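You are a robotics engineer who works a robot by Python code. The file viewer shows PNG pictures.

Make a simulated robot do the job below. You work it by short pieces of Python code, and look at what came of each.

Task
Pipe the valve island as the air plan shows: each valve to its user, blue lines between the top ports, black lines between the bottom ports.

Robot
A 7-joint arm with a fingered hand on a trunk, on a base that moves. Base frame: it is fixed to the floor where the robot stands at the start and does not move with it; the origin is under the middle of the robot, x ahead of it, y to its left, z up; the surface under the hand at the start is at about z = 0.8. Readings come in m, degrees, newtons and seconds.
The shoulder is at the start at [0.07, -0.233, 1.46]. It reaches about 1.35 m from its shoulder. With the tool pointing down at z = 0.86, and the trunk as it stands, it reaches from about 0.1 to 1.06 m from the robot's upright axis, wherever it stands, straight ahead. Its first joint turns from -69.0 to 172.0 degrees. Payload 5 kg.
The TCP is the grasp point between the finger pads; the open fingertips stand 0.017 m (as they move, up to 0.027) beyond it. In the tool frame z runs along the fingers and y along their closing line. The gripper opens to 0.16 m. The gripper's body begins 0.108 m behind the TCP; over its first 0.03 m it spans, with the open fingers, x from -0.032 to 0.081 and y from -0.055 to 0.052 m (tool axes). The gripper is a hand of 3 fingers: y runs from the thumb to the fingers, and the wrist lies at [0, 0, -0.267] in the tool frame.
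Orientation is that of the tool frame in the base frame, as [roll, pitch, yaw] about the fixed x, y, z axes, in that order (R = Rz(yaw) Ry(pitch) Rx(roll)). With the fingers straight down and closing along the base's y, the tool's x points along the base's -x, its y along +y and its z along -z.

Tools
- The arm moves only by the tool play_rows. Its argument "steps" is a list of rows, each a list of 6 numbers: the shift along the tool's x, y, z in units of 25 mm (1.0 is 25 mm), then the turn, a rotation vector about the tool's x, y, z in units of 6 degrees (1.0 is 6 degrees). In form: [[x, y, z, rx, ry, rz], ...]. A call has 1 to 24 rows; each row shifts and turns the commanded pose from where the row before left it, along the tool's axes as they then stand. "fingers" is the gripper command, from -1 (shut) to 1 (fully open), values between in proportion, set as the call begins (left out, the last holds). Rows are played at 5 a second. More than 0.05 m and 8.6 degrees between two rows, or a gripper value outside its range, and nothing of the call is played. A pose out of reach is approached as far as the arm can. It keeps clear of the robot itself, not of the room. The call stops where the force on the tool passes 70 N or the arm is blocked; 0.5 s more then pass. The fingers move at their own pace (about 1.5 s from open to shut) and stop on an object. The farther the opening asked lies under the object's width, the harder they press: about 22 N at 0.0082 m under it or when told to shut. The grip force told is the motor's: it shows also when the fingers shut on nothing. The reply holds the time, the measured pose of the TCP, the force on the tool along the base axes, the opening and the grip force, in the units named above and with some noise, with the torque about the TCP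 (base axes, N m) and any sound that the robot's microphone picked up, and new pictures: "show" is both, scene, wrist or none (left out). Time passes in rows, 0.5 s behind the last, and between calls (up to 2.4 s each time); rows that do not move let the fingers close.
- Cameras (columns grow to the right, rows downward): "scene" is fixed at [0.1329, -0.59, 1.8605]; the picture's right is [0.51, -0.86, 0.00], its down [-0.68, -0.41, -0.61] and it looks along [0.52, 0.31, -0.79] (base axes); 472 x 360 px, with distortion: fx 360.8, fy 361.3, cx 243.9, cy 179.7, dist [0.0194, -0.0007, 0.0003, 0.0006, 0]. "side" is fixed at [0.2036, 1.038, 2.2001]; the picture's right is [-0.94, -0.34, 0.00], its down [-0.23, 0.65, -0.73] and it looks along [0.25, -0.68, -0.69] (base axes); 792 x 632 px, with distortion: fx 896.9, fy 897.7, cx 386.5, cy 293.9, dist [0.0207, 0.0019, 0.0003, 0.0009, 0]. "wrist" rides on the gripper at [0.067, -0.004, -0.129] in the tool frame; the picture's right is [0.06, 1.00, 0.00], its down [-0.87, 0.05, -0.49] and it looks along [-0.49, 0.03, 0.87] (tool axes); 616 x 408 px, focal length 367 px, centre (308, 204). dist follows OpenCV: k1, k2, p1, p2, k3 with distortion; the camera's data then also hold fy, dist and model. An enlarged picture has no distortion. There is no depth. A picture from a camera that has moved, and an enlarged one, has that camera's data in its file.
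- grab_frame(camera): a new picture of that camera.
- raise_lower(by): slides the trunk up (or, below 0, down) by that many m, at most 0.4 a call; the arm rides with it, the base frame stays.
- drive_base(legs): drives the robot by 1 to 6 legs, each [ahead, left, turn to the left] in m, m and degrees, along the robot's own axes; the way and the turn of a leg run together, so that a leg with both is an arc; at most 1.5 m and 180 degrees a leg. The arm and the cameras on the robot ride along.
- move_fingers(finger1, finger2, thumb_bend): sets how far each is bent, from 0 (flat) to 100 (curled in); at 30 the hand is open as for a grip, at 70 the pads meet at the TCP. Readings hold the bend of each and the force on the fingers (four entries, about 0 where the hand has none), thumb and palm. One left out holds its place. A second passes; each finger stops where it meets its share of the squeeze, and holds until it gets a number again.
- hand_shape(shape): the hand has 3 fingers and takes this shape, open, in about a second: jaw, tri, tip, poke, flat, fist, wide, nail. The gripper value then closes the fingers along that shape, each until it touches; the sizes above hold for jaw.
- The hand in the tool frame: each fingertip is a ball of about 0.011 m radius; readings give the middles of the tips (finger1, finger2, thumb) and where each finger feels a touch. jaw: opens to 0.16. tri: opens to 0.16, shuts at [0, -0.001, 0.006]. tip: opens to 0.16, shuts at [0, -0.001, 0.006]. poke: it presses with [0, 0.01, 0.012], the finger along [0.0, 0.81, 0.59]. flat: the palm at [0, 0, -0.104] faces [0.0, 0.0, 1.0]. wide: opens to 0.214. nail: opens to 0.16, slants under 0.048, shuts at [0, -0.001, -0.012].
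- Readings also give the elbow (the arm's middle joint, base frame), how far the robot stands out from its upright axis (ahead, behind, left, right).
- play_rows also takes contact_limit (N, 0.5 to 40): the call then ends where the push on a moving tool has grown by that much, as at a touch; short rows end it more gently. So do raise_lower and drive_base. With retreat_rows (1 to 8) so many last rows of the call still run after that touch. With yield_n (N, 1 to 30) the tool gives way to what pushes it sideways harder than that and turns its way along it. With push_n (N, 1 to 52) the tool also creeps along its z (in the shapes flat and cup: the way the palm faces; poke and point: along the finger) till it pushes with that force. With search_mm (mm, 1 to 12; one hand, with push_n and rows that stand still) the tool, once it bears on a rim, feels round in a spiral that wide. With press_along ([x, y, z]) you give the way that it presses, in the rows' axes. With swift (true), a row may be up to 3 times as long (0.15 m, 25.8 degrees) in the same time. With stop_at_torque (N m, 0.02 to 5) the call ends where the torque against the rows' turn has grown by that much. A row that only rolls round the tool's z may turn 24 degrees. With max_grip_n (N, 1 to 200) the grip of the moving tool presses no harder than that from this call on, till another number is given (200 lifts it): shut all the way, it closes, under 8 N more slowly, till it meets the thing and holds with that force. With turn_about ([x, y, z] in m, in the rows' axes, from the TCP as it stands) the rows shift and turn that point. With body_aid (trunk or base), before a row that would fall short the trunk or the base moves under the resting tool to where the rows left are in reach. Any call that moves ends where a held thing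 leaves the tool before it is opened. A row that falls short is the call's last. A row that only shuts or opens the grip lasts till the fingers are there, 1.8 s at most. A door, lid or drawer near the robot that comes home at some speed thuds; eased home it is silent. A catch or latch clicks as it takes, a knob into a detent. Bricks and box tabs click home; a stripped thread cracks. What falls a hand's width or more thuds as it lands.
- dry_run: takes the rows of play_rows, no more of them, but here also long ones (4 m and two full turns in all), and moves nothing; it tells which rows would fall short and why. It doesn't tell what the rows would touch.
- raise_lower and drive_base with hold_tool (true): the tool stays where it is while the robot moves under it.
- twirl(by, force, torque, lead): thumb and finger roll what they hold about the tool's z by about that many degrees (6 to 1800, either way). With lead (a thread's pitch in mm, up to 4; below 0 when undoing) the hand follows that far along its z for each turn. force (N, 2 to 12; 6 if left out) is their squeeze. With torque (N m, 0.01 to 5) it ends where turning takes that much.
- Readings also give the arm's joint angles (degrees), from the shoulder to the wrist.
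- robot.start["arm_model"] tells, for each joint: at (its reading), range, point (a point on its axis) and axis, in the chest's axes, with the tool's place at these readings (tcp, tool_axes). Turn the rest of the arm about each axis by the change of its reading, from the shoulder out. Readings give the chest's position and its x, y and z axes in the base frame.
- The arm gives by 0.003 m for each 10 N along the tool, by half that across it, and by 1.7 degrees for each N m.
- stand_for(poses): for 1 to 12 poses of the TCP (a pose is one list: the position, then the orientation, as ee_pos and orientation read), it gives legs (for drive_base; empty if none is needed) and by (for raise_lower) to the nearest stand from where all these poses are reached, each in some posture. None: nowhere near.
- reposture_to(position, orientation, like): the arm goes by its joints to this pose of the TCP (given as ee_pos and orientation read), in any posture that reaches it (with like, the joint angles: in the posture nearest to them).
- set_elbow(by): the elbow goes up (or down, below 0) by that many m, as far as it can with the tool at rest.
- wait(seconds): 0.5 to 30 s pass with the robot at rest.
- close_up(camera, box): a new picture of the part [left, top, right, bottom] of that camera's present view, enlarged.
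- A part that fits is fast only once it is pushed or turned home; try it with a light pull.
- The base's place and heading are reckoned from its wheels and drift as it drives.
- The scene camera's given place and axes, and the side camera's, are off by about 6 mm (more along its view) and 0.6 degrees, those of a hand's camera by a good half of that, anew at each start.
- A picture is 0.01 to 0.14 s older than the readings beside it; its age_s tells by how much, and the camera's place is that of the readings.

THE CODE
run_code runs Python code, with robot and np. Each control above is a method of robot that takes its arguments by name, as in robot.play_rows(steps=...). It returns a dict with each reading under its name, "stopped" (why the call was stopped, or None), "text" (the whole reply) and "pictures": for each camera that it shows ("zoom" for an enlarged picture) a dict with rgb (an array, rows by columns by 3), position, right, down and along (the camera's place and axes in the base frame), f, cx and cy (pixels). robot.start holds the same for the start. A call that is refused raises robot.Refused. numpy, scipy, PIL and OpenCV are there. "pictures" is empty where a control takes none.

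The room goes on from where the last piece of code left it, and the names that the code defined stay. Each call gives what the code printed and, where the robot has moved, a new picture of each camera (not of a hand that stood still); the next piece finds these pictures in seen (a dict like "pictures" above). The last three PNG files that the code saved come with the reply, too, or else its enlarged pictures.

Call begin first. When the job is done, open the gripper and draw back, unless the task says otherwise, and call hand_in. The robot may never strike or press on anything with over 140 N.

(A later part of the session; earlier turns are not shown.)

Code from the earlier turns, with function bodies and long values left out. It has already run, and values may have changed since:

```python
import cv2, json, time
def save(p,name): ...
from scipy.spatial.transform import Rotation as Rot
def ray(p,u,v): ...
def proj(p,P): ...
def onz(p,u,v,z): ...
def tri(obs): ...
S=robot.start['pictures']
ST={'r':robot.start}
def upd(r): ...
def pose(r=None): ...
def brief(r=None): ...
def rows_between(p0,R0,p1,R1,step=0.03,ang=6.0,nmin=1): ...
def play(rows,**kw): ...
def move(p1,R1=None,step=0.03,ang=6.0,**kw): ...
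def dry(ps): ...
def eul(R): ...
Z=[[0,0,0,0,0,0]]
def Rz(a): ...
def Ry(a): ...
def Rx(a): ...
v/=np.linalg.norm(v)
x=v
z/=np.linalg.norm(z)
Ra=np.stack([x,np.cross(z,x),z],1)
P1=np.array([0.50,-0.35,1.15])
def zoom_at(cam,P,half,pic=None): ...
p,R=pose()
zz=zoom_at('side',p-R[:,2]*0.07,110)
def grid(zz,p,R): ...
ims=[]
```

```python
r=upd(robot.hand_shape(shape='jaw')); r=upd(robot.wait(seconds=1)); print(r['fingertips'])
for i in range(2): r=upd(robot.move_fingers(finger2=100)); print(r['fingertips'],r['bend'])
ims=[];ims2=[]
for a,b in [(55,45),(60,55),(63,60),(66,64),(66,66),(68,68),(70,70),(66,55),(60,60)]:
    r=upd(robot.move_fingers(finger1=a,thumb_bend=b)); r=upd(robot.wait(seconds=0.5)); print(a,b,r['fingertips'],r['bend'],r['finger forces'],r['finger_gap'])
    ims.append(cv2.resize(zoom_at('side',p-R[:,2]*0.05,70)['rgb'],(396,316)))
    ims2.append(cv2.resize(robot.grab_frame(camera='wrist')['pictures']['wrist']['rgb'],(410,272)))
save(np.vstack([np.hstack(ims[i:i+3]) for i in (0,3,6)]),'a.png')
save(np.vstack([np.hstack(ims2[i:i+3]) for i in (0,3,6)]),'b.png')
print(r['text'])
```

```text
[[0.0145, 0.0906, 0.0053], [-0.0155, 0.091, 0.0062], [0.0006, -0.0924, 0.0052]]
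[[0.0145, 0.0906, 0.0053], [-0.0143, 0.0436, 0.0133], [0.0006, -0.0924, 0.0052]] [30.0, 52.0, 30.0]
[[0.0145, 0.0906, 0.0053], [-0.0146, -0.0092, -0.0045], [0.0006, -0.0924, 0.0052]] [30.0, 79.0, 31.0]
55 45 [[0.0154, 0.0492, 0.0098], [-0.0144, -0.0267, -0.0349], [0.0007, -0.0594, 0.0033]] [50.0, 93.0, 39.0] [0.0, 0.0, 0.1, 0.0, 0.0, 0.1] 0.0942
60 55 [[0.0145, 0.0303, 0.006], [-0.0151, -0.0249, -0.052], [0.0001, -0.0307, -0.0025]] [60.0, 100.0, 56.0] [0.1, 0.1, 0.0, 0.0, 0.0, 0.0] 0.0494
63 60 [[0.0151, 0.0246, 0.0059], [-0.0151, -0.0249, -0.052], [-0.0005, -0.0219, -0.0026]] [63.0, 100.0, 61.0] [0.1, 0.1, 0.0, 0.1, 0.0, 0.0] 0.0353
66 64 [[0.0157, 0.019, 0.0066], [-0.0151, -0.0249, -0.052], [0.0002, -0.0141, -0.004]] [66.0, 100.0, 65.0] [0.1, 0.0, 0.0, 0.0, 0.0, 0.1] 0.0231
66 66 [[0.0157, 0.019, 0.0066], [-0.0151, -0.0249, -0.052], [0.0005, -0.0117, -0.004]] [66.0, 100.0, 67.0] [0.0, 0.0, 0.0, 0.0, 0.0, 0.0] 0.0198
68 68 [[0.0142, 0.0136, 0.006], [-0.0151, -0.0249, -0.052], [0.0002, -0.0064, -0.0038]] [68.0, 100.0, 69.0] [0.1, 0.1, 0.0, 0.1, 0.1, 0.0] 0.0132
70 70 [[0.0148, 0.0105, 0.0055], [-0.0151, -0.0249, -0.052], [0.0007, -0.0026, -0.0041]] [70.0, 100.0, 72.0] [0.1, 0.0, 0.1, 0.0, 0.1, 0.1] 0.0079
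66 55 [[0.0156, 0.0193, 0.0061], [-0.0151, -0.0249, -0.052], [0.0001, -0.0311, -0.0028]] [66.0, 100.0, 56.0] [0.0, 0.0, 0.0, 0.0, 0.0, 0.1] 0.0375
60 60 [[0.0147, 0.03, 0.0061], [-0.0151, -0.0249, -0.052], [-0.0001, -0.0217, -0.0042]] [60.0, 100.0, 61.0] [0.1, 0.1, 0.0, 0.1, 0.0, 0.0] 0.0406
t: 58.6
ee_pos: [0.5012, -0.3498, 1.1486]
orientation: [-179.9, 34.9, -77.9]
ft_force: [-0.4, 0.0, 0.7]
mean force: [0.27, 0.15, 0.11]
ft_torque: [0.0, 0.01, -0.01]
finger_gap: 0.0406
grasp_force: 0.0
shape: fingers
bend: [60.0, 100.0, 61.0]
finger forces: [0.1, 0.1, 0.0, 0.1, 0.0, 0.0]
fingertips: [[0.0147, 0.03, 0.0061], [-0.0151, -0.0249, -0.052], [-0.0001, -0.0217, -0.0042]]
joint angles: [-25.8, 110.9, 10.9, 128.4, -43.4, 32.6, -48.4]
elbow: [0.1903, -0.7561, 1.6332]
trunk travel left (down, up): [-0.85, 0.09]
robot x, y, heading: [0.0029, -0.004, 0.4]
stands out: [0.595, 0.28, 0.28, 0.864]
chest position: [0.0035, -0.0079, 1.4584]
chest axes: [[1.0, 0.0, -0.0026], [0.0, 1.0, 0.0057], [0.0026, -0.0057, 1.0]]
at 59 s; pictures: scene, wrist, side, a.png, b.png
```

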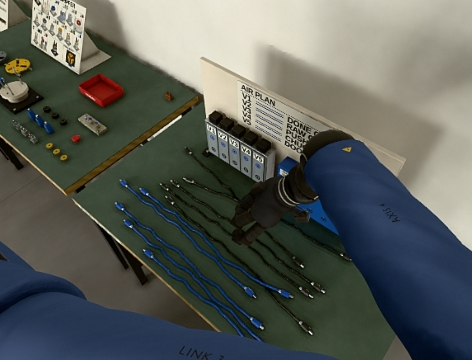

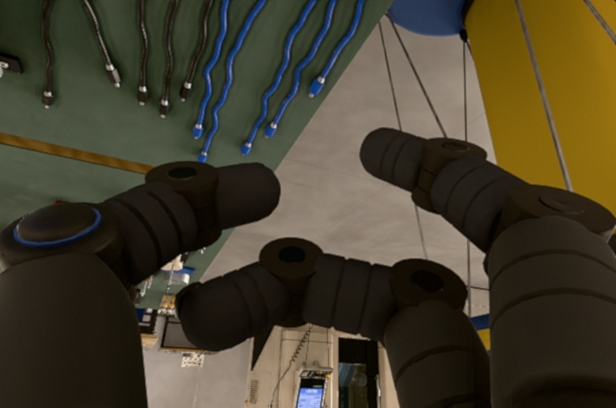

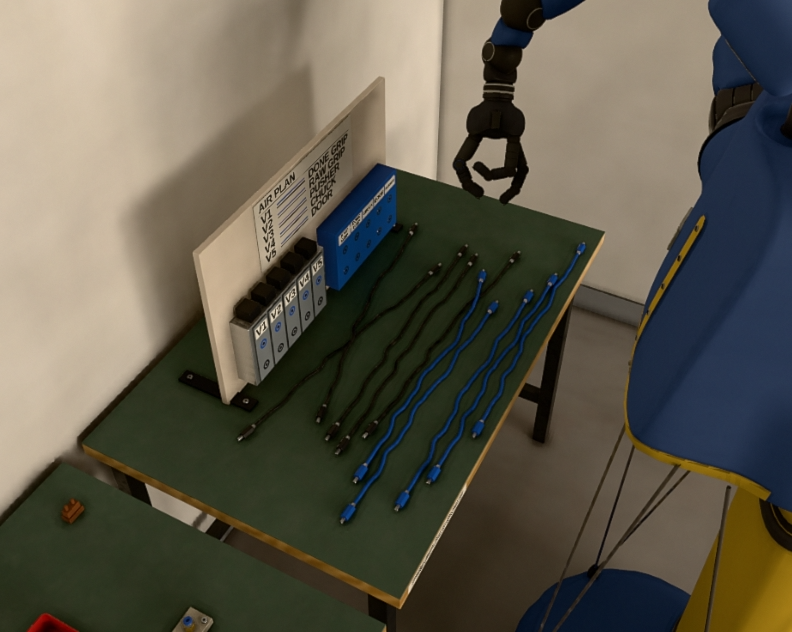

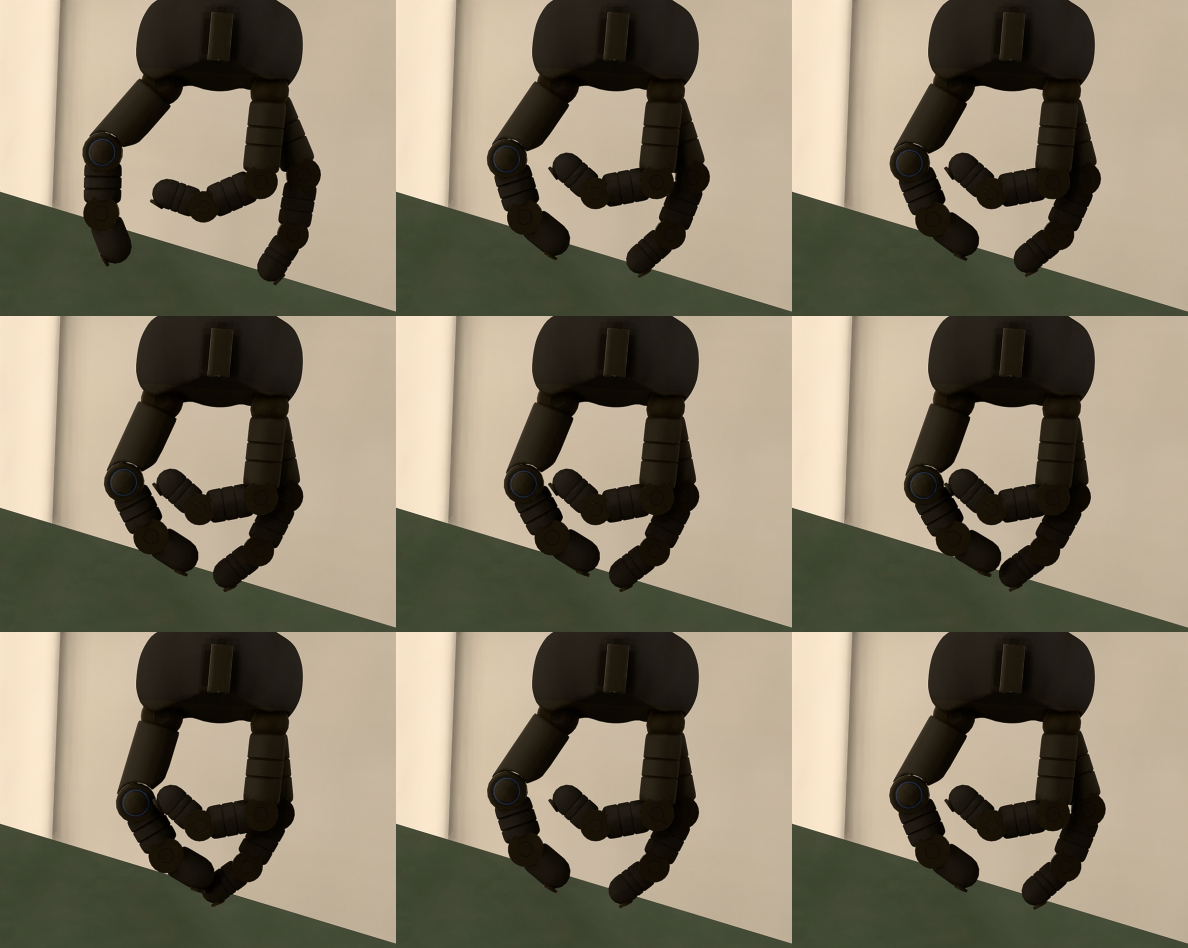

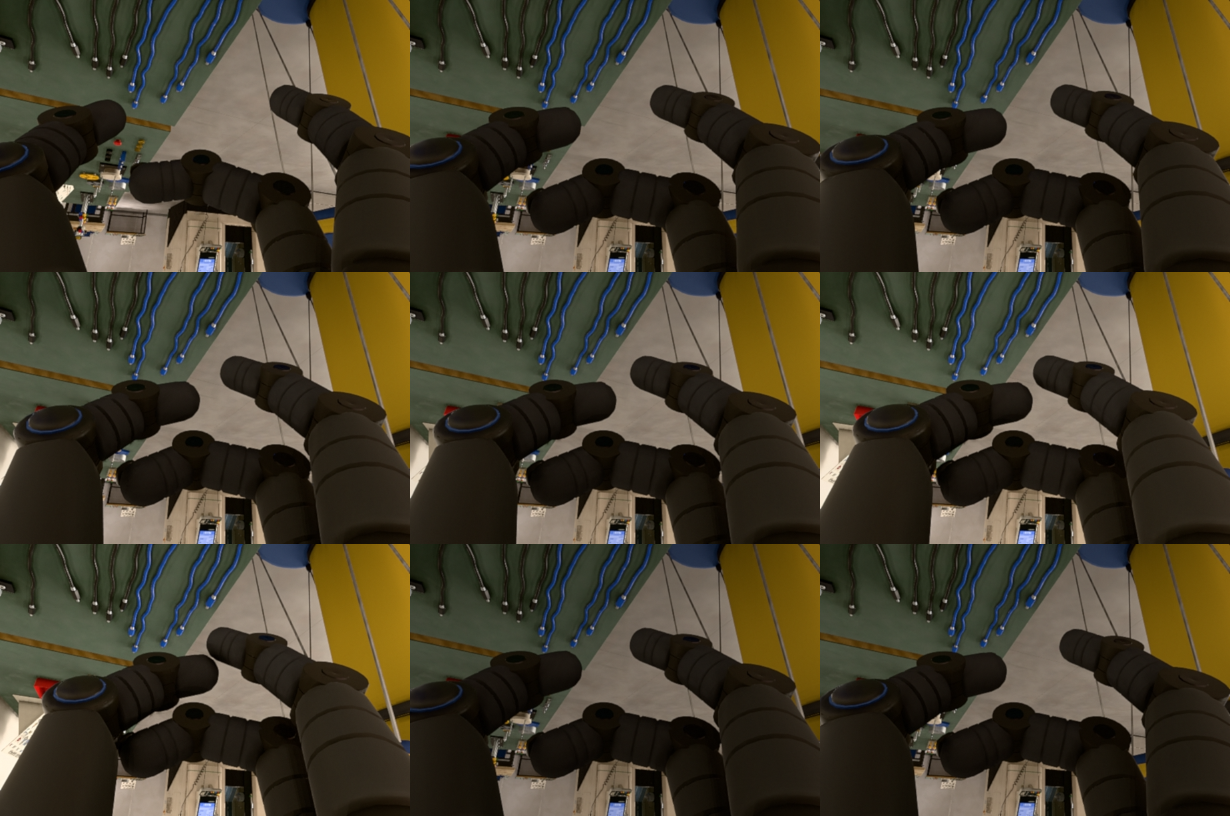

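```python
AM=robot.start['arm_model']
q0=np.array(AM['at']);QR=np.array(AM['range']);PT=np.array(AM['point']);AX=np.array(AM['axis']);AX/=np.linalg.norm(AX,axis=1)[:,None]
T0=np.array(AM['tcp']);RT0=np.array(AM['tool_axes']).T
def fk(q,chest=None,full=False):
    Rm=np.eye(3);t=np.zeros(3);pts=[];axs=[]
    for i in range(7):
        pts.append(Rm@PT[i]+t);axs.append(Rm@AX[i])
        Ri=Rot.from_rotvec(AX[i]*np.radians(q[i]-q0[i])).as_matrix()
        t=t+Rm@(PT[i]-Ri@PT[i]);Rm=Rm@Ri
    cp=np.array(ST['r']['chest position']) if chest is None else np.array(chest); CA=np.array(ST['r']['chest axes']).T
    P=cp+CA@(Rm@T0+t);R=CA@Rm@RT0
    if full: return P,R,cp+np.array(pts)@CA.T,np.array(axs)@CA.T
    return P,R
print(fk(ST['r']['joint angles']),pose())
from scipy.optimize import least_squares
def ik(P,R,qi,chest=None,w=1e-3):
    mid=QR.mean(1);half=(QR[:,1]-QR[:,0])/2
    def f(q):
        p,r=fk(q,chest)
        return np.r_[(p-P)*10,Rot.from_matrix(r@R.T).as_rotvec()*3,0.03*((q-mid)/half)**3]
    s=least_squares(f,np.clip(qi,QR[:,0]+1,QR[:,1]-1),bounds=(QR[:,0],QR[:,1]),max_nfev=60)
    return s.x,np.linalg.norm(s.fun[:6])
TB=np.array([0,-0.015,-0.004]);FB=np.array([0.015,0.019,0.0063])
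def gripframe(theta,top=True,TB=TB,FB=FB):
    # returns C, G with columns (a: stem direction, l: left, u: up) in the tool frame
    n=FB-TB;n/=np.linalg.norm(n)
    u0=np.array([0,0,-1.]);u0-=n*(u0@n);u0/=np.linalg.norm(u0)
    a0=np.cross(u0,n)
    if (a0[0]>0)!=top: a0=-a0
    th=np.radians(theta)
    a=a0*np.cos(th)-u0*np.sin(th);u=u0*np.cos(th)+a0*np.sin(th)
    return (TB+FB)/2,np.stack([a,np.cross(u,a),u],1)
def toolpose(Pc,h,C,G):
    R=Rz(h)@G.T
    return np.array(Pc)-R@C,R
for top in (True,False):
    C,G=gripframe(38,top); print('top',top,C,G)
    for nm,pt in dict(cam=[.067,-.004,-.129],camh=[.085,0,-.11],wrist=[0,0,-.267],f2k=[-.015,.037,-.04],f2k2=[-.015,-.003,-.033],tk=[0,-.054,-.043],tk2=[0,-.038,-.016],f1k=[.015,.054,-.045],f1k2=[.015,.04,-.01]).items(): print(nm,(G.T@(np.array(pt)-C)*1000).round(0))
    for nm,Pc,h in [('V1',[.83,-.02,.85],-8.6),('U5',[.76,-.55,.85],-8.6),('L',[.7,.05,.8],80),('L2',[.5,.2,.8],80),('R',[.6,-.55,.8],-98),('R2',[.33,-.65,.8],-98)]:
        P,R=toolpose(Pc,h,C,G)
        for q7 in (-130,0,130):
            q,e=ik(P,R,[0,90,0,90,0,20,q7])
            if e<0.03: print(nm,q7,q.round(0),round(e,3))
```

```text
(array([ 0.4983, -0.3427,  1.1521]), array([[ 0.1709, -0.9781, -0.1186],
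       [-0.8044, -0.208 ,  0.5565],
       [-0.569 ,  0.0002, -0.8223]])) (array([ 0.5012, -0.3498,  1.1486]), array([[ 0.1719, -0.978 , -0.1182],
       [-0.8019, -0.2086,  0.5598],
       [-0.5721, -0.0014, -0.8202]]))
top True [0.0075 0.002  0.0011] [[ 0.6546 -0.389   0.6482]
 [-0.4685 -0.8817 -0.0559]
 [ 0.5933 -0.2671 -0.7594]]
cam [-35.  17. 138.]
camh [-14.   1. 135.]
wrist [-163.   76.  199.]
f2k [-56. -11.  15.]
f2k2 [-33.  22.  12.]
tk [-5. 64. 32.]
tk2 [ 4. 43. 10.]
f1k [-47. -36.  37.]
f1k2 [-20. -33.  11.]
V1 -130 [  34.   12.  -51.   90.  -50.  -99. -138.] 0.0
V1 130 [ 44.  16. -82.  90.  54. -99. 146.] 0.0
U5 -130 [  55.   66.  -87.  105.  -37.  -55. -127.] 0.0
U5 130 [  2.   9.  12. 106.  19. -71.  98.] 0.0
L -130 [  85.   25. -138.  106.    2.  -25. -172.] 0.001
L 0 [ 14.  21. -31. 103. -55. -44. 137.] 0.0
L 130 [ 15.  22. -32. 103. -55. -43. 137.] 0.0
L2 -130 [  75.   13. -133.  117.   -2.  -52. -168.] 0.001
L2 0 [ -4.  11. -40. 116. -31. -62. 115.] 0.0
L2 130 [ -4.  11. -40. 116. -31. -62. 115.] 0.0
R 0 [  88.   34. -142.   86.  -77.   -2.    1.] 0.0
R2 -130 [  83.   60. -140.  111.  -80.  -26.    8.] 0.0
R2 0 [  83.   60. -140.  111.  -80.  -26.    8.] 0.0
top False [0.0075 0.002  0.0011] [[-0.7873  0.389  -0.4783]
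 [ 0.1676  0.8817  0.4411]
 [ 0.5933  0.2671 -0.7594]]
cam [-125.  -17.   68.]
camh [-127.   -1.   46.]
wrist [-154.  -76.  206.]
f2k [-1. 11. 57.]
f2k2 [ -3. -22.  34.]
tk [-30. -64.  12.]
tk2 [-11. -43.  -1.]
f1k [-25.  36.  54.]
f1k2 [-6. 33. 22.]
V1 -130 [ 30.  27. -49. 101. -35. -61.  28.] 0.0
V1 0 [ 39.  32. -61. 101. -36. -58.  40.] 0.0
V1 130 [ 39.  32. -61. 101. -36. -58.  40.] 0.0
U5 -130 [  9.  67. -27.  98. -33. -17.  23.] 0.0
U5 0 [ 13.  69. -34.  98. -30. -16.  26.] 0.0
U5 130 [ 15.  70. -37.  98. -29. -15.  26.] 0.0
L -130 [ 61.  31. -90.  86. -49.  10. -13.] 0.0
L 0 [ 61.  31. -90.  86. -49.  10. -13.] 0.0
L 130 [ 61.  31. -90.  86. -49.  10. -13.] 0.0
L2 -130 [ 51.  25. -87. 104. -48. -13.  -2.] 0.0
L2 0 [ 51.  25. -87. 104. -48. -13.  -2.] 0.0
L2 130 [ 51.  25. -87. 104. -48. -13.  -2.] 0.0
R 0 [ -3.  46. -23. 111.   6. -97.  50.] 0.0
R 130 [ -3.  46. -23. 111.   6. -97.  50.] 0.0
R2 0 [-44.  56. -10. 125.  49. -81.  25.] 0.0
R2 130 [-46.  61.   5. 125. -41. -81. 107.] 0.0
at 59 s; pictures: none, as the robot has not moved
```

```python
r=upd(robot.hand_shape(shape='jaw')); r=upd(robot.wait(seconds=2.5)); print(r['fingertips'])
r=play(Z*8,fingers=-0.72); print(r['fingertips'],r['bend'])
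ims=[]
def snap(): ims.append(cv2.resize(zoom_at('side',p-R[:,2]*0.05,70)['rgb'],(396,316)))
snap()
for i in range(3):
    r=upd(robot.move_fingers(finger2=100)); print(r['fingertips'],r['bend'],r['finger forces']); snap()
for b in (60,66):
    r=upd(robot.move_fingers(finger1=b)); print(r['fingertips'],r['bend'],r['finger forces']); snap()
save(np.vstack([np.hstack(ims[i:i+3]) for i in (0,3)]),'a.png')
```

```text
[[0.0149, 0.0911, 0.0069], [-0.015, 0.0902, 0.0065], [0.0, -0.0919, 0.0055]]
[[0.0149, 0.0218, 0.0071], [-0.0151, 0.0215, 0.0072], [0.0011, -0.0236, 0.0048]] [64.0, 64.0, 65.0]
[[0.0149, 0.0218, 0.0071], [-0.0154, -0.0164, -0.0142], [-0.0004, -0.0258, 0.0065]] [64.0, 83.0, 64.0] [0.0, 0.0, 0.0, 0.1, 0.0, 0.0]
[[0.0149, 0.0218, 0.0071], [-0.0149, -0.0215, -0.024], [0.0, -0.024, 0.0051]] [64.0, 88.0, 64.0] [0.1, 0.0, 0.1, 0.0, 0.1, 0.0]
[[0.0149, 0.0218, 0.0071], [-0.015, -0.0264, -0.0458], [-0.0007, -0.0223, 0.0046]] [64.0, 97.0, 38.0] [0.1, 0.0, 0.1, 0.0, 0.0, 0.1]
[[0.0155, 0.0296, 0.0072], [-0.0144, -0.0254, -0.053], [-0.0007, -0.0223, 0.0046]] [60.0, 100.0, 38.0] [0.0, 0.0, 0.0, 0.0, 0.0, 0.1]
[[0.0152, 0.0188, 0.0071], [-0.0144, -0.0254, -0.053], [-0.0007, -0.0223, 0.0046]] [66.0, 100.0, 38.0] [0.1, 0.1, 0.1, 0.0, 0.1, 0.0]
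at 72 s; pictures: scene, wrist, side, a.png
```

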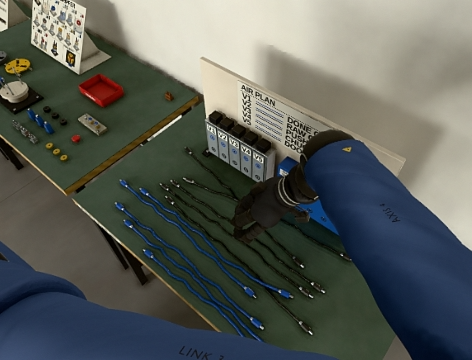

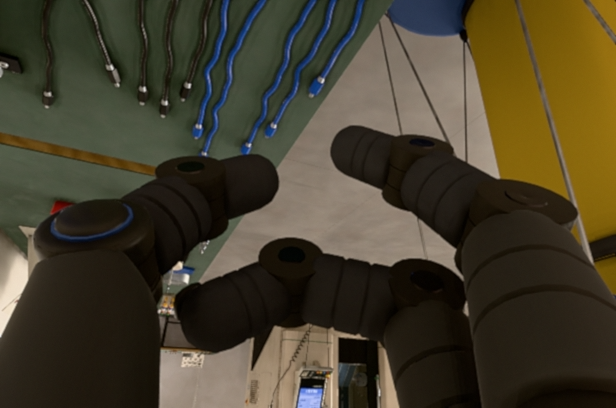

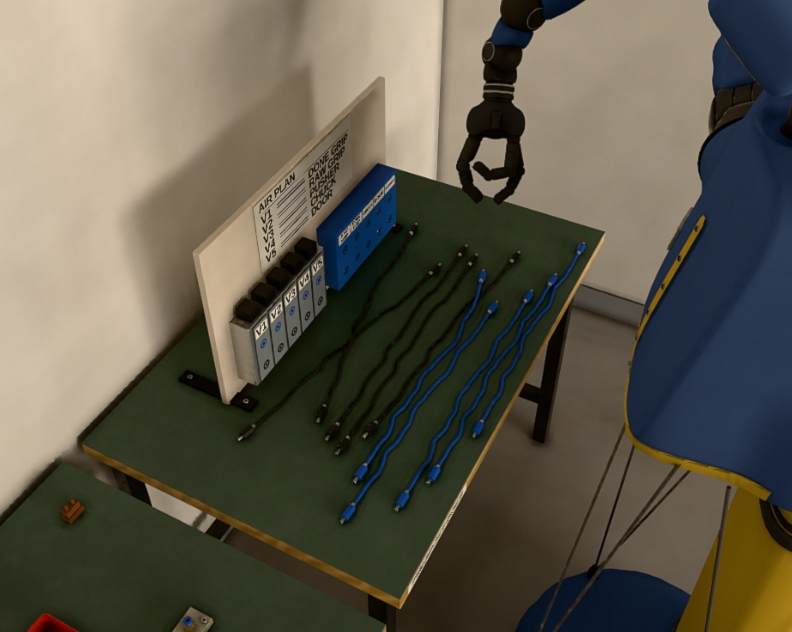

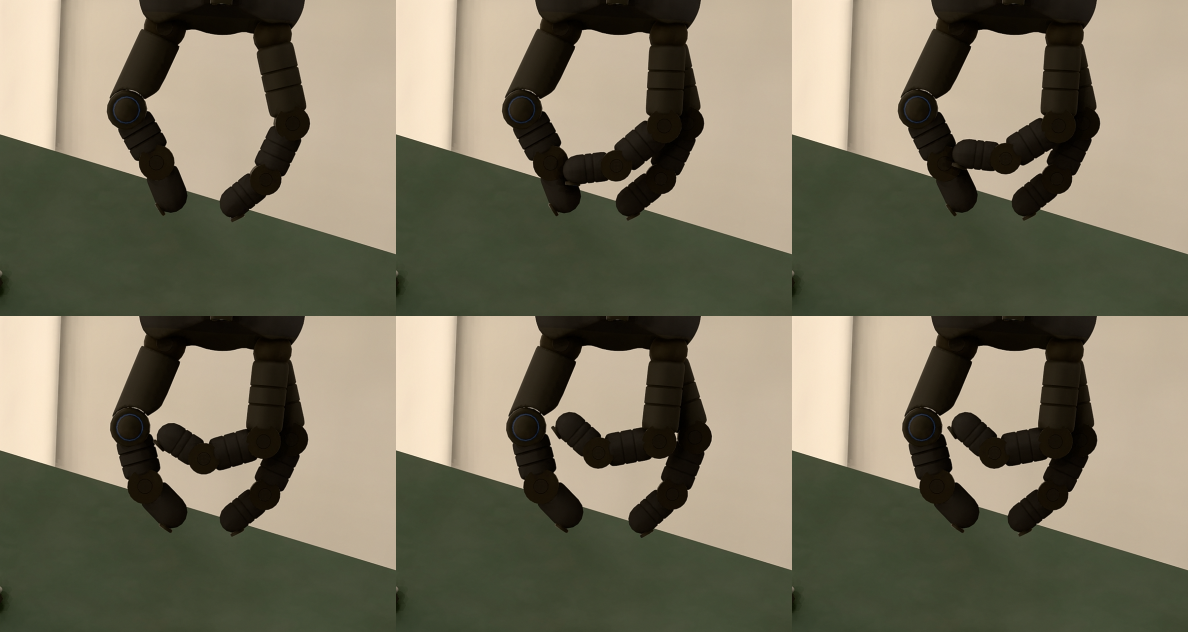

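```python
r=upd(robot.move_fingers(thumb_bend=45,finger1=50)); print(r['fingertips'],r['bend'])
r=upd(robot.hand_shape(shape='jaw')); r=upd(robot.wait(seconds=2))
w=robot.grab_frame(camera='wrist'); wp=w['pictures']['wrist']; print([k for k in w.keys()])
p,R=pose(w if 'ee_pos' in w else None)
CAMp=R.T@(wp['position']-p); CAMR=R.T@np.stack([wp['right'],wp['down'],wp['along']],1); print(CAMp,CAMR)
def campose(target,dist,head,elev,top=False,roll=0):
    # tool pose so that the wrist camera looks at target from dist, heading head, elev below the horizon
    al=Rz(head)@np.array([np.cos(np.radians(elev)),0,-np.sin(np.radians(elev))])
    rt=Rz(head)@np.array([0,-1.,0])
    if not top: rt=-rt
    Rc=np.stack([rt,np.cross(al,rt),al],1)@Rz(roll)
    U,_,Vt=np.linalg.svd(Rc@CAMR.T);R=U@Vt
    return np.array(target)-al*dist-R@CAMp,R
P,Rr=campose([0.79,-0.45,0.89],0.32,-8.6,35)
print(P,eul(Rr)); print(dry([(P,Rr)]))
```

```text
[[0.0149, 0.049, 0.0062], [-0.0144, -0.0254, -0.053], [-0.0003, -0.05, 0.0001]] [51.0, 100.0, 40.0]
['stopped', 'text', 'taken', 'pictures']
[ 0.0674 -0.0039 -0.13  ] [[ 0.0613 -0.8678 -0.4932]
 [ 0.9982  0.0523  0.0322]
 [-0.0021 -0.4943  0.8693]]
[ 0.6461 -0.4287  0.985 ] [178.4532158414529, 25.33579272453975, 167.5087928183115]
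every row is in reach
fingertips at the last pose, as now bent (base frame): [[0.654, -0.338, 0.976], [0.68, -0.344, 0.988], [0.629, -0.52, 0.978]]
at 76 s; pictures: scene, wrist, side
```

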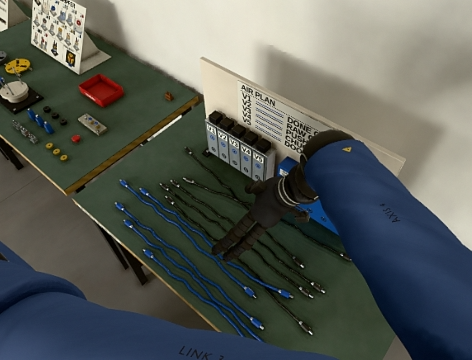

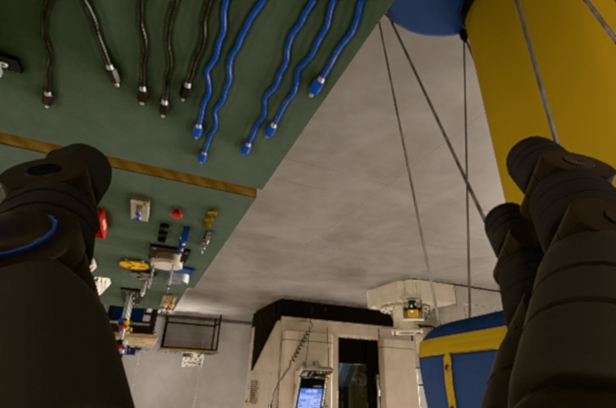

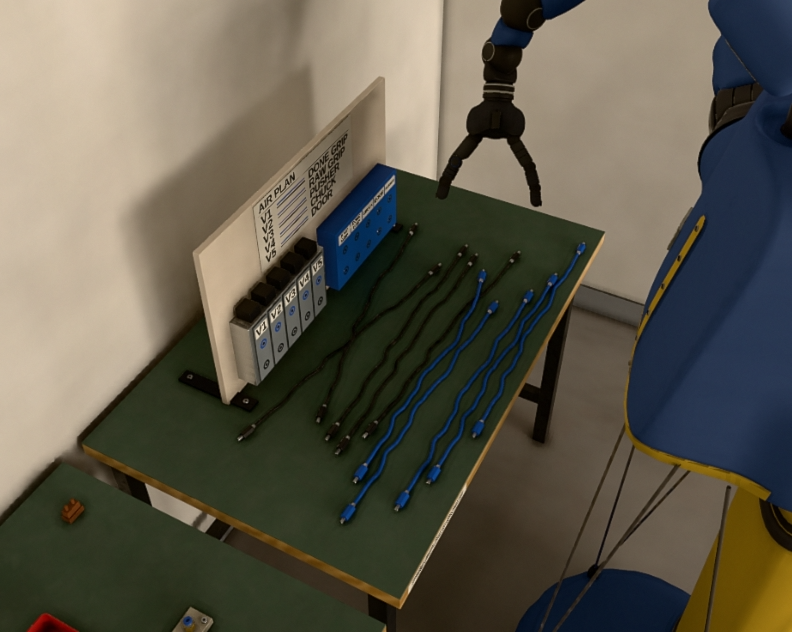

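```python
print(w['taken'], w['text'])
r=move(P,Rr); r=move(P,Rr); brief(); print(r['elbow'])
VIEWS=[]
def view(n=4):
    ps=[];Rs=[]
    for i in range(n):
        r=upd(robot.wait(seconds=0.5)); p,R=pose(); ps.append(p);Rs.append(R)
    p=np.mean(ps,0);R=Rot.from_matrix(np.array(Rs)).mean().as_matrix()
    wp=robot.grab_frame(camera='wrist')['pictures']['wrist']
    return dict(p=p,R=R,pic=wp,sd=np.std(ps,0))
v=view();VIEWS.append(v);print(v['p'],v['sd'],v['pic']['position'],v['p']+v['R']@CAMp)
zz=robot.close_up(camera='wrist',box=[160,110,460,310])['pictures']['zoom'];save(zz,'a.png')
zz=robot.close_up(camera='wrist',box=[260,150,362,218])['pictures']['zoom'];save(zz,'b.png')
```

```text
taken
t 80.8 p [0.6465, -0.4278, 0.9852] o [178.4, 25.2, 167.6] F [0.7, -0.5, -0.3] gap 0.158 g 0.1 q [-56.1, 124.6, 20.9, 127.8, -35.8, -30.5, 66.3] stop None
[0.3642, -0.6885, 1.6151]
[ 0.6462 -0.428   0.9855] [0. 0. 0.] [ 0.5323 -0.4109  1.075 ] [ 0.5308 -0.4104  1.0741]
at 83 s; pictures: scene, wrist, side, a.png, b.png
```

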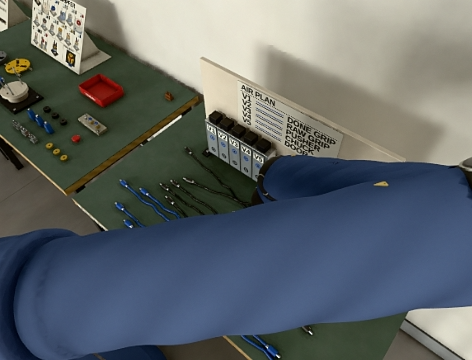

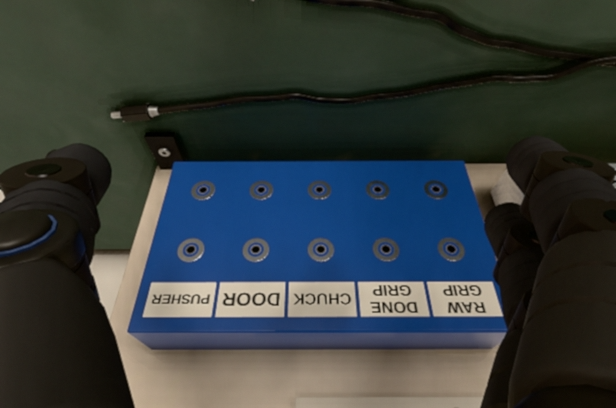

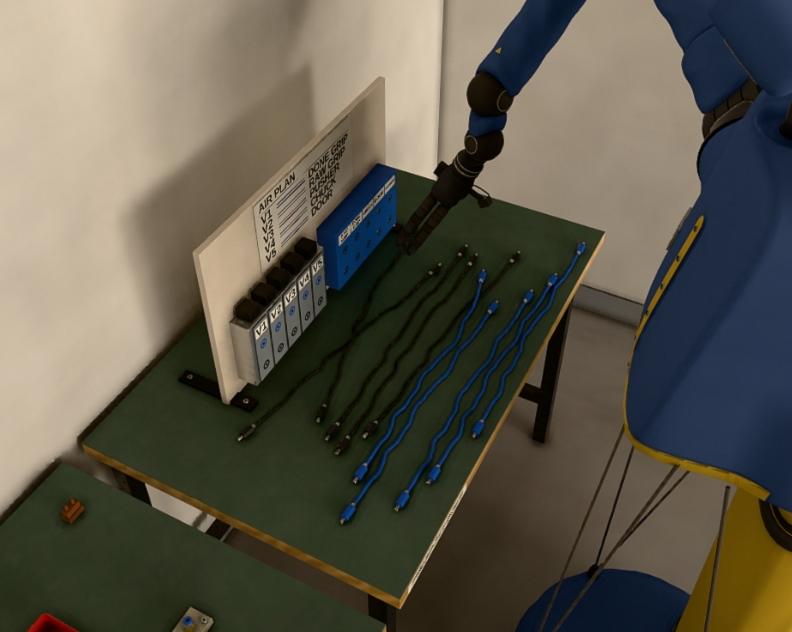

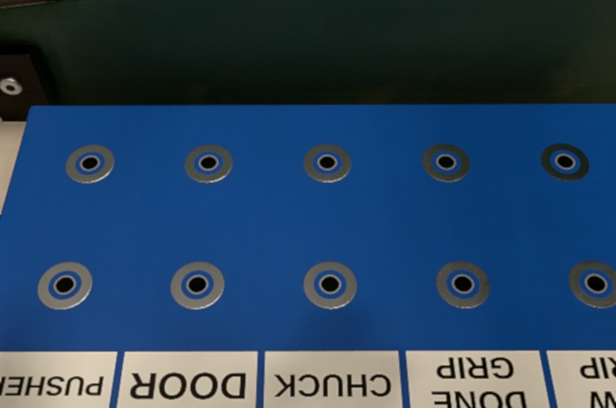

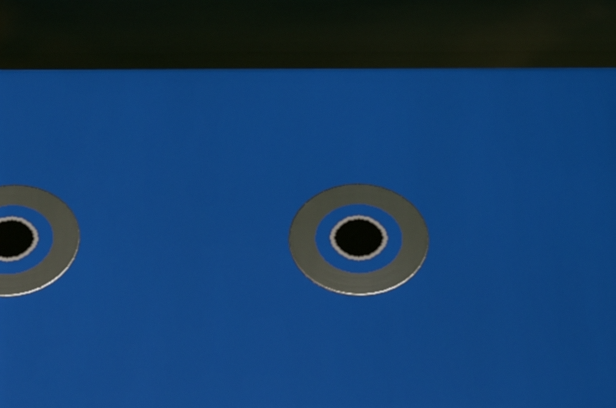

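```python
HEAD=-8.6
FN=Rz(HEAD)@np.array([1.,0,0]);FL=Rz(HEAD)@np.array([0,1.,0]);UP=np.array([0,0,1.])
pic=v['pic']
def onplane(p,u,v,P0,n):
    o,d=ray(p,u,v); return o+d*((P0-o)@n)/(d@n)
for uv in [(203,189),(319,189),(436,189),(191,250),(320,250),(451,250)]: print(onplane(pic,*uv,np.array([0.8061,-0.3426,0.9]),FN))
PORT={}
for i in range(5):
    for rw,z in (('t',0.917),('b',0.857)):
        PORT[f'V{i+1}{rw}']=np.array([0.8534,-0.026,z])-FL*0.052*i
        PORT[f'U{i+1}{rw}']=np.array([0.8061,-0.3426,z])-FL*0.052*i
def rect(pic,P0,ex,ey,hw,hh,res=0.00025):
    xs=np.arange(-hw,hw+1e-9,res);ys=np.arange(-hh,hh+1e-9,res)
    X,Y=np.meshgrid(xs,ys)
    uv=proj(pic,P0+X.reshape(-1,1)*ex+Y.reshape(-1,1)*ey).astype(np.float32)
    return cv2.remap(pic['rgb'],uv[:,0].reshape(X.shape)-0.5,uv[:,1].reshape(X.shape)-0.5,cv2.INTER_LINEAR)
im=rect(pic,PORT['U3b']+UP*0.03,-FL,-UP,0.15,0.07,0.0004); save(im,'a.png')
im=rect(zz,PORT['U3b'],-FL,-UP,0.025,0.025,0.0001); save(im,'b.png')
P,Rr=campose([0.837,-0.13,0.89],0.32,-8.6,35)
r=move(P,Rr); brief(); v=view(1);VIEWS.append(v)
zz=robot.close_up(camera='wrist',box=[160,110,460,310])['pictures']['zoom'];save(zz,'c.png')
```

```text
[ 0.7759 -0.5424  0.8754]
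[ 0.7914 -0.4399  0.8753]
[ 0.807  -0.3364  0.8751]
[ 0.776  -0.5418  0.9367]
[ 0.7914 -0.4401  0.9365]
[ 0.807  -0.3367  0.9364]
t 84.8 p [0.6746, -0.2458, 0.9833] o [178.4, 25.3, 167.6] F [-0.5, 1.0, -0.6] gap 0.158 g 0.0 q [-66.1, 147.6, 34.2, 127.8, -45.1, -32.5, 94.7] stop None
at 85 s; pictures: scene, wrist, side, a.png, b.png, c.png
```

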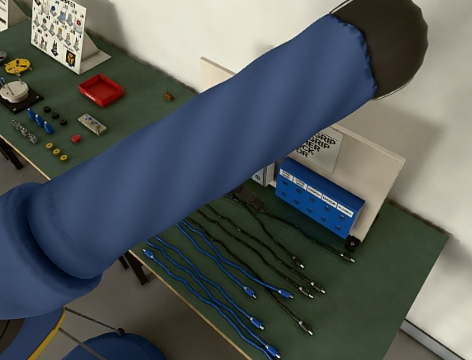

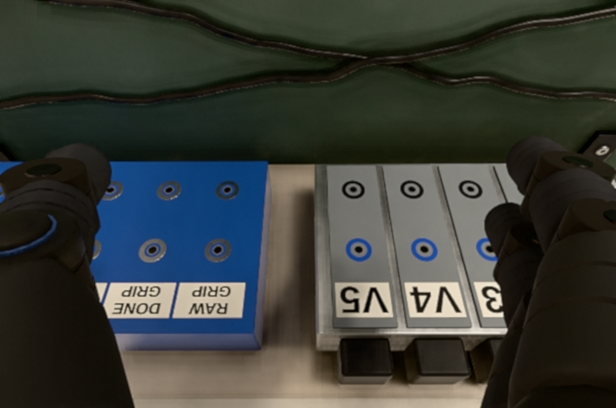

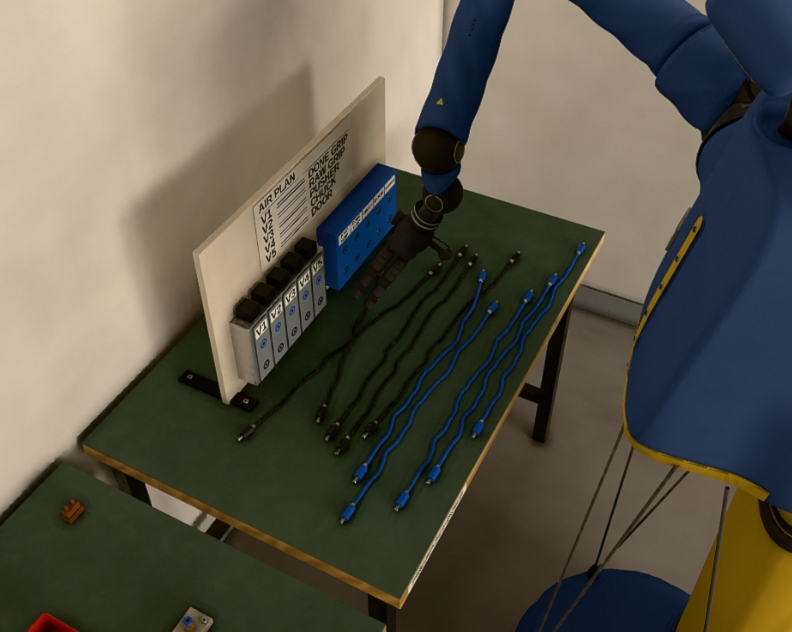

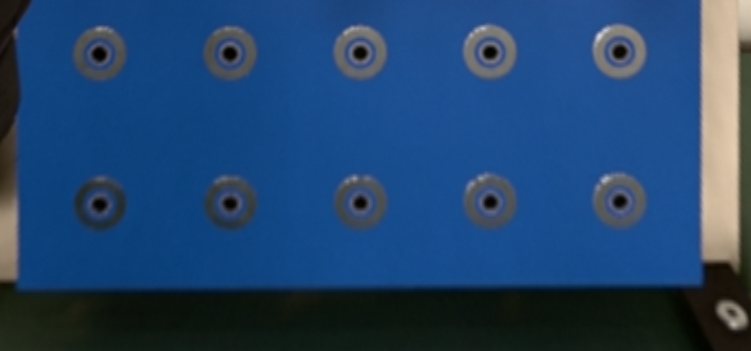

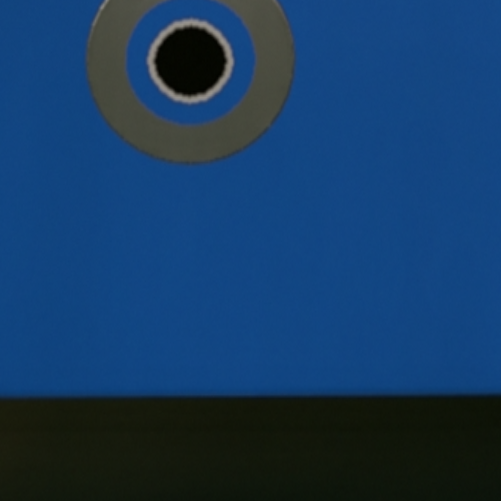

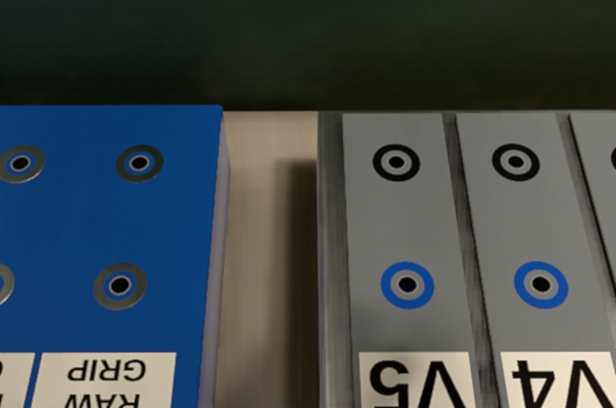

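```python
def rod(ax,a):
    K=np.array([[0,-ax[2],ax[1]],[ax[2],0,-ax[0]],[-ax[1],ax[0],0]]);return np.eye(3)+np.sin(a)*K+(1-np.cos(a))*K@K
def fkc(q):
    Rm=np.eye(3);t=np.zeros(3);pts=np.zeros((7,3));axs=np.zeros((7,3))
    for i in range(7):
        pts[i]=Rm@PT[i]+t;axs[i]=Rm@AX[i]
        Ri=rod(AX[i],np.radians(q[i]-q0[i]));t=t+Rm@(PT[i]-Ri@PT[i]);Rm=Rm@Ri
    return Rm@T0+t,Rm@RT0,pts,axs
def jac(q):
    P,R,pts,axs=fkc(q); return P,R,np.vstack([np.cross(axs,P-pts).T,axs.T*0.3]),pts
def solve(P,R,q,it=30):
    q=np.array(q,float)
    for k in range(it):
        p,r,J,_=jac(q);e=np.r_[P-p,0.3*cv2.Rodrigues(R@r.T)[0].ravel()]
        if np.linalg.norm(e)<1e-5: return q,True
        dq=J.T@np.linalg.solve(J@J.T+1e-5*np.eye(6),e);m=np.abs(dq).max()
        q+=np.degrees(dq*min(1,0.4/m))
    return q,False
def wrapq(q): 
    mid=QR.mean(1);return (q-mid+180)%360-180+mid
def margin(q): return np.min(np.minimum(q-QR[:,0],QR[:,1]-q))
def manifold(P,R,chest,yaw=0):
    Pc=Rz(-yaw)@(P-chest);Rc=Rz(-yaw)@R;out=[]
    for qi in ([20,60,-40,90,-30,-20,-130],[20,60,-40,90,-30,-20,100],[20,30,-20,90,0,0,0]):
        q,ok=solve(Pc,Rc,qi,60)
        if ok and 0<wrapq(q)[3]<180 and abs(wrapq(q)[4])<120 and abs(wrapq(q)[5])<90: break
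    if not ok: return out
    qs=q.copy()
    for sg in (1,-1):
        q=qs.copy();nv0=None;seq=[]
        for k in range(35):
            _,_,J,pts=jac(q);nv=np.linalg.svd(J)[2][-1]
            if nv0 is None: nv=nv*sg
            elif nv@nv0<0: nv=-nv
            nv0=nv;qq=wrapq(q)
            if margin(qq)>0: seq.append((qq,chest+Rz(yaw)@pts[3],margin(qq)))
            q,ok=solve(Pc,Rc,q+nv*12)
            if not ok: break
        out=out[::-1]+seq
    return out
C,G=gripframe(35,True)
KEY=[('V1',[.83,-.02,.87],-8.6),('U1',[.79,-.34,.87],-8.6),('U5',[.76,-.55,.87],-8.6),('L',[.8,.1,.81],70),('L2',[.5,.2,.81],80),('R',[.7,-.6,.81],-100),('R2',[.33,-.65,.81],-98)]
for ch in ([0,0,1.46],[-0.25,0.1,1.46]):
    print('chest',ch)
    for nm,Pc,h in KEY:
        m=manifold(*toolpose(Pc,h,C,G),np.array(ch,float))
        print(nm,len(m))
        for q,e,mg in m[::max(1,len(m)//5)]: print('    ',q.round(0),e.round(2),round(mg))
```

```text
chest [0, 0, 1.46]
V1 9
     [  94.   -3. -138.   89.  -66.  -25.  -46.] [ 0.63 -0.17  1.47] 9
     [  90.    1. -131.   88.  -71.  -30.  -50.] [ 0.63 -0.2   1.44] 13
     [  86.    4. -123.   87.  -76.  -35.  -53.] [ 0.63 -0.24  1.4 ] 8
     [  82.    7. -116.   86.  -81.  -40.  -56.] [ 0.62 -0.26  1.37] 3
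     [  98.   -9. -147.   90.  -58.  -19.  -41.] [ 0.62 -0.12  1.51] 0
     [  95.   -4. -140.   89.  -64.  -23.  -45.] [ 0.63 -0.16  1.48] 7
     [  92.   -0. -133.   88.  -69.  -28.  -48.] [ 0.63 -0.19  1.45] 14
     [  88.    3. -126.   87.  -74.  -33.  -52.] [ 0.63 -0.23  1.42] 10
     [  83.    6. -118.   86.  -79.  -38.  -55.] [ 0.62 -0.25  1.38] 5
U1 34
     [  97.   29. -143.  105.  -52.  -42.  -67.] [ 0.57 -0.48  1.5 ] 4
     [ 65.  46. -92. 103. -73. -59. -88.] [ 0.45 -0.6   1.29] 11
     [  21.   30.  -23.  103.  -78.  -85. -132.] [ 0.28 -0.5   1.02] 6
     [ 13.  31. -26. 108.  -8. -87. 164.] [ 0.21 -0.5   0.99] 8
     [ 15.  30. -36. 106.  47. -87. 118.] [ 0.23 -0.49  0.99] 28
     [ 13.  -0.  -9. 102.  80. -67.  51.] [ 0.23 -0.22  0.92] 4
U5 42
     [ 26. -19.  43. 104.  51. -60.  25.] [ 0.33 -0.07  0.99] 4
     [  83.   63. -120.  105.  -40.  -47. -111.] [ 0.35 -0.71  1.41] 27
     [  29.   62.  -47.  104.  -50.  -58. -135.] [ 0.23 -0.71  1.23] 34
     [  2.  28.   6. 105. -29. -75. 158.] [ 0.12 -0.49  0.97] 14
     [  5.   8.  13. 105.  29. -75.  86.] [ 0.16 -0.31  0.91] 31
     [ 31. -22.  50. 104.  50. -58.  18.] [ 0.36 -0.04  1.02] 1
L 21
     [  89.   13. -141.   96.   -6.  -25. -150.] [ 0.62 -0.33  1.43] 6
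     [  71.   26. -109.   95.  -22.  -29. -172.] [ 0.55 -0.44  1.28] 0
     [ 37.  25. -59.  94. -42. -42. 158.] [ 0.4  -0.43  1.06] 14
     [ 20.  10. -29.  93. -49. -55. 133.] [ 0.29 -0.31  0.95] 33
     [ 10.  -9.  -6.  93. -44. -68. 101.] [ 0.2  -0.14  0.92] 14
     [  7. -23.   4.  95. -21. -74.  64.] [ 0.17 -0.01  0.95] 0
L2 21
     [  85.    2. -143.  118.   -4.  -51. -150.] [ 0.63 -0.22  1.39] 4
     [ 44.  26. -94. 117. -25. -56. 169.] [ 0.43 -0.44  1.09] 3
     [ 24.  25. -71. 117. -32. -59. 152.] [ 0.29 -0.43  0.99] 20
     [  0.  13. -43. 117. -36. -65. 124.] [ 0.1  -0.33  0.91] 27
     [-16.  -5. -26. 117. -28. -71.  89.] [-0.05 -0.16  0.91] 18
     [-25. -22. -18. 118.  -9. -73.  50.] [-0.11 -0.01  0.97] 1
R 19
     [ 52. -13.  65.  65.  82.  -2.  88.] [ 0.52 -0.14  1.14] 2
     [ 63. -16.  88.  69.  66.  15.  79.] [ 0.56 -0.11  1.22] 7
     [ 74. -15. 110.  73.  47.  27.  67.] [ 0.6  -0.12  1.3 ] 8
     [ 84. -11. 130.  76.  25.  34.  52.] [ 0.62 -0.15  1.38] 12
     [  88.   30. -147.   68.  -72.   10.  -12.] [ 0.56 -0.49  1.41] 0
     [ 53. -13.  67.  65.  81.  -0.  87.] [ 0.52 -0.13  1.14] 3
     [ 64. -16.  90.  70.  65.  16.  78.] [ 0.56 -0.11  1.22] 7
R2 20
     [ 27. -20.  64. 112.  80. -26.  60.] [ 0.33 -0.07  0.99] 3
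     [ 67. -19. 116. 115.  35. -11.  45.] [ 0.56 -0.07  1.24] 4
     [ 86.  -4. 143. 116.   6.  -7.  33.] [ 0.63 -0.21  1.39] 4
     [ 33. -22.  73. 112.  73. -23.  58.] [ 0.37 -0.05  1.02] 1
     [ 73. -16. 125. 115.  27.  -9.  42.] [ 0.59 -0.11  1.28] 7
chest [-0.25, 0.1, 1.46]
V1 29
     [  89.   -2. -146.   53.  -48.   -8.  -75.] [ 0.38 -0.08  1.42] 1
     [  77.    8. -105.   49.  -59.  -35. -103.] [ 0.36 -0.17  1.33] 25
     [  61.   12.  -68.   52.  -51.  -63. -134.] [ 0.31 -0.21  1.21] 33
     [  51.   11.  -51.   57.  -28.  -75. -167.] [ 0.27 -0.2   1.13] 5
     [ 43.   3. -39.  57.  28. -75. 132.] [ 0.22 -0.13  1.07] 26
     [ 42. -11. -17.  51.  55. -57.  92.] [ 0.21 -0.01  1.08] 12
U1 47
     [ 40. -10.  25.  66.  48. -47.  54.] [ 0.2  -0.04  1.06] 13
     [ 91. -14. 141.  70.   9.  -4. -29.] [ 0.37 -0.01  1.45] 6
     [  61.   37.  -73.   66.  -48.  -49. -138.] [ 0.23 -0.44  1.25] 34
     [ 33.  21. -18.  71.  -2. -71. 142.] [ 0.14 -0.31  1.04] 30
     [ 37.  -6.  17.  66.  47. -53.  63.] [ 0.19 -0.08  1.04] 17
     [ 88. -18. 131.  70.  15.  -5. -22.] [0.36 0.02 1.42] 5
U5 57
     [ 40.   2.  32.  63.  33. -55.  60.] [ 0.2  -0.17  1.05] 25
     [ 80.  -6. 115.  64.  28. -14. -19.] [ 0.37 -0.1   1.35] 17
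     [  68.   49.  -90.   62.  -39.  -30. -140.] [ 0.19 -0.52  1.32] 32
     [ 31.  26.  -1.  65. -13. -63. 135.] [ 0.11 -0.37  1.05] 37
     [ 48.  -4.  49.  62.  40. -45.  38.] [ 0.25 -0.11  1.1 ] 19
     [ 89.   0. 136.  65.  18.  -8. -37.] [ 0.38 -0.16  1.42] 11
L 29
     [ 84. -22. 138.  55.  43. -17. -86.] [0.34 0.06 1.38] 1
     [  78.   17. -120.   59.  -17.    3. -171.] [ 0.35 -0.26  1.33] 1
     [ 57.  19. -70.  56. -40. -13. 152.] [ 0.28 -0.28  1.18] 20
     [ 43.   9. -29.  54. -48. -36. 122.] [ 0.22 -0.2   1.08] 32
     [ 36.  -6.   6.  56. -38. -59.  84.] [ 0.18 -0.07  1.03] 17
     [ 36. -20.  25.  60.  -8. -68.  40.] [0.16 0.05 1.05] 3
L2 19
     [  89.   16. -142.  100.   -2.  -22. -161.] [ 0.36 -0.25  1.43] 5
     [ 59.  31. -94.  99. -30. -28. 171.] [ 0.24 -0.38  1.2 ] 1
     [ 42.  29. -68.  98. -42. -34. 158.] [ 0.16 -0.37  1.09] 14
     [ 31.  25. -52.  97. -49. -40. 149.] [ 0.11 -0.33  1.03] 23
     [ 18.  12. -29.  96. -59. -50. 134.] [ 0.02 -0.23  0.95] 25
     [ 11.  -4.  -8.  95. -66. -63. 117.] [-0.04 -0.09  0.92] 18
     [  8. -19.   9.  96. -63. -75.  93.] [-0.07  0.05  0.94] 4
R 0
R2 28
     [ 88.   3. 139.  85.   8.  22.  30.] [ 0.38 -0.18  1.41] 8
     [ 70.  -8. 106.  82.  45.  12.  54.] [ 0.34 -0.08  1.26] 15
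     [ 48.  -7.  69.  77.  75. -10.  72.] [ 0.24 -0.1   1.09] 9
     [  89.   48. -144.   78.  -71.   -5.  -20.] [ 0.21 -0.53  1.43] 3
     [ 75.  -6. 116.  83.  35.  16.  48.] [ 0.36 -0.1   1.31] 17
     [54. -8. 80. 78. 67. -2. 68.] [ 0.27 -0.08  1.14] 15
at 85 s; pictures: none, as the robot has not moved
```

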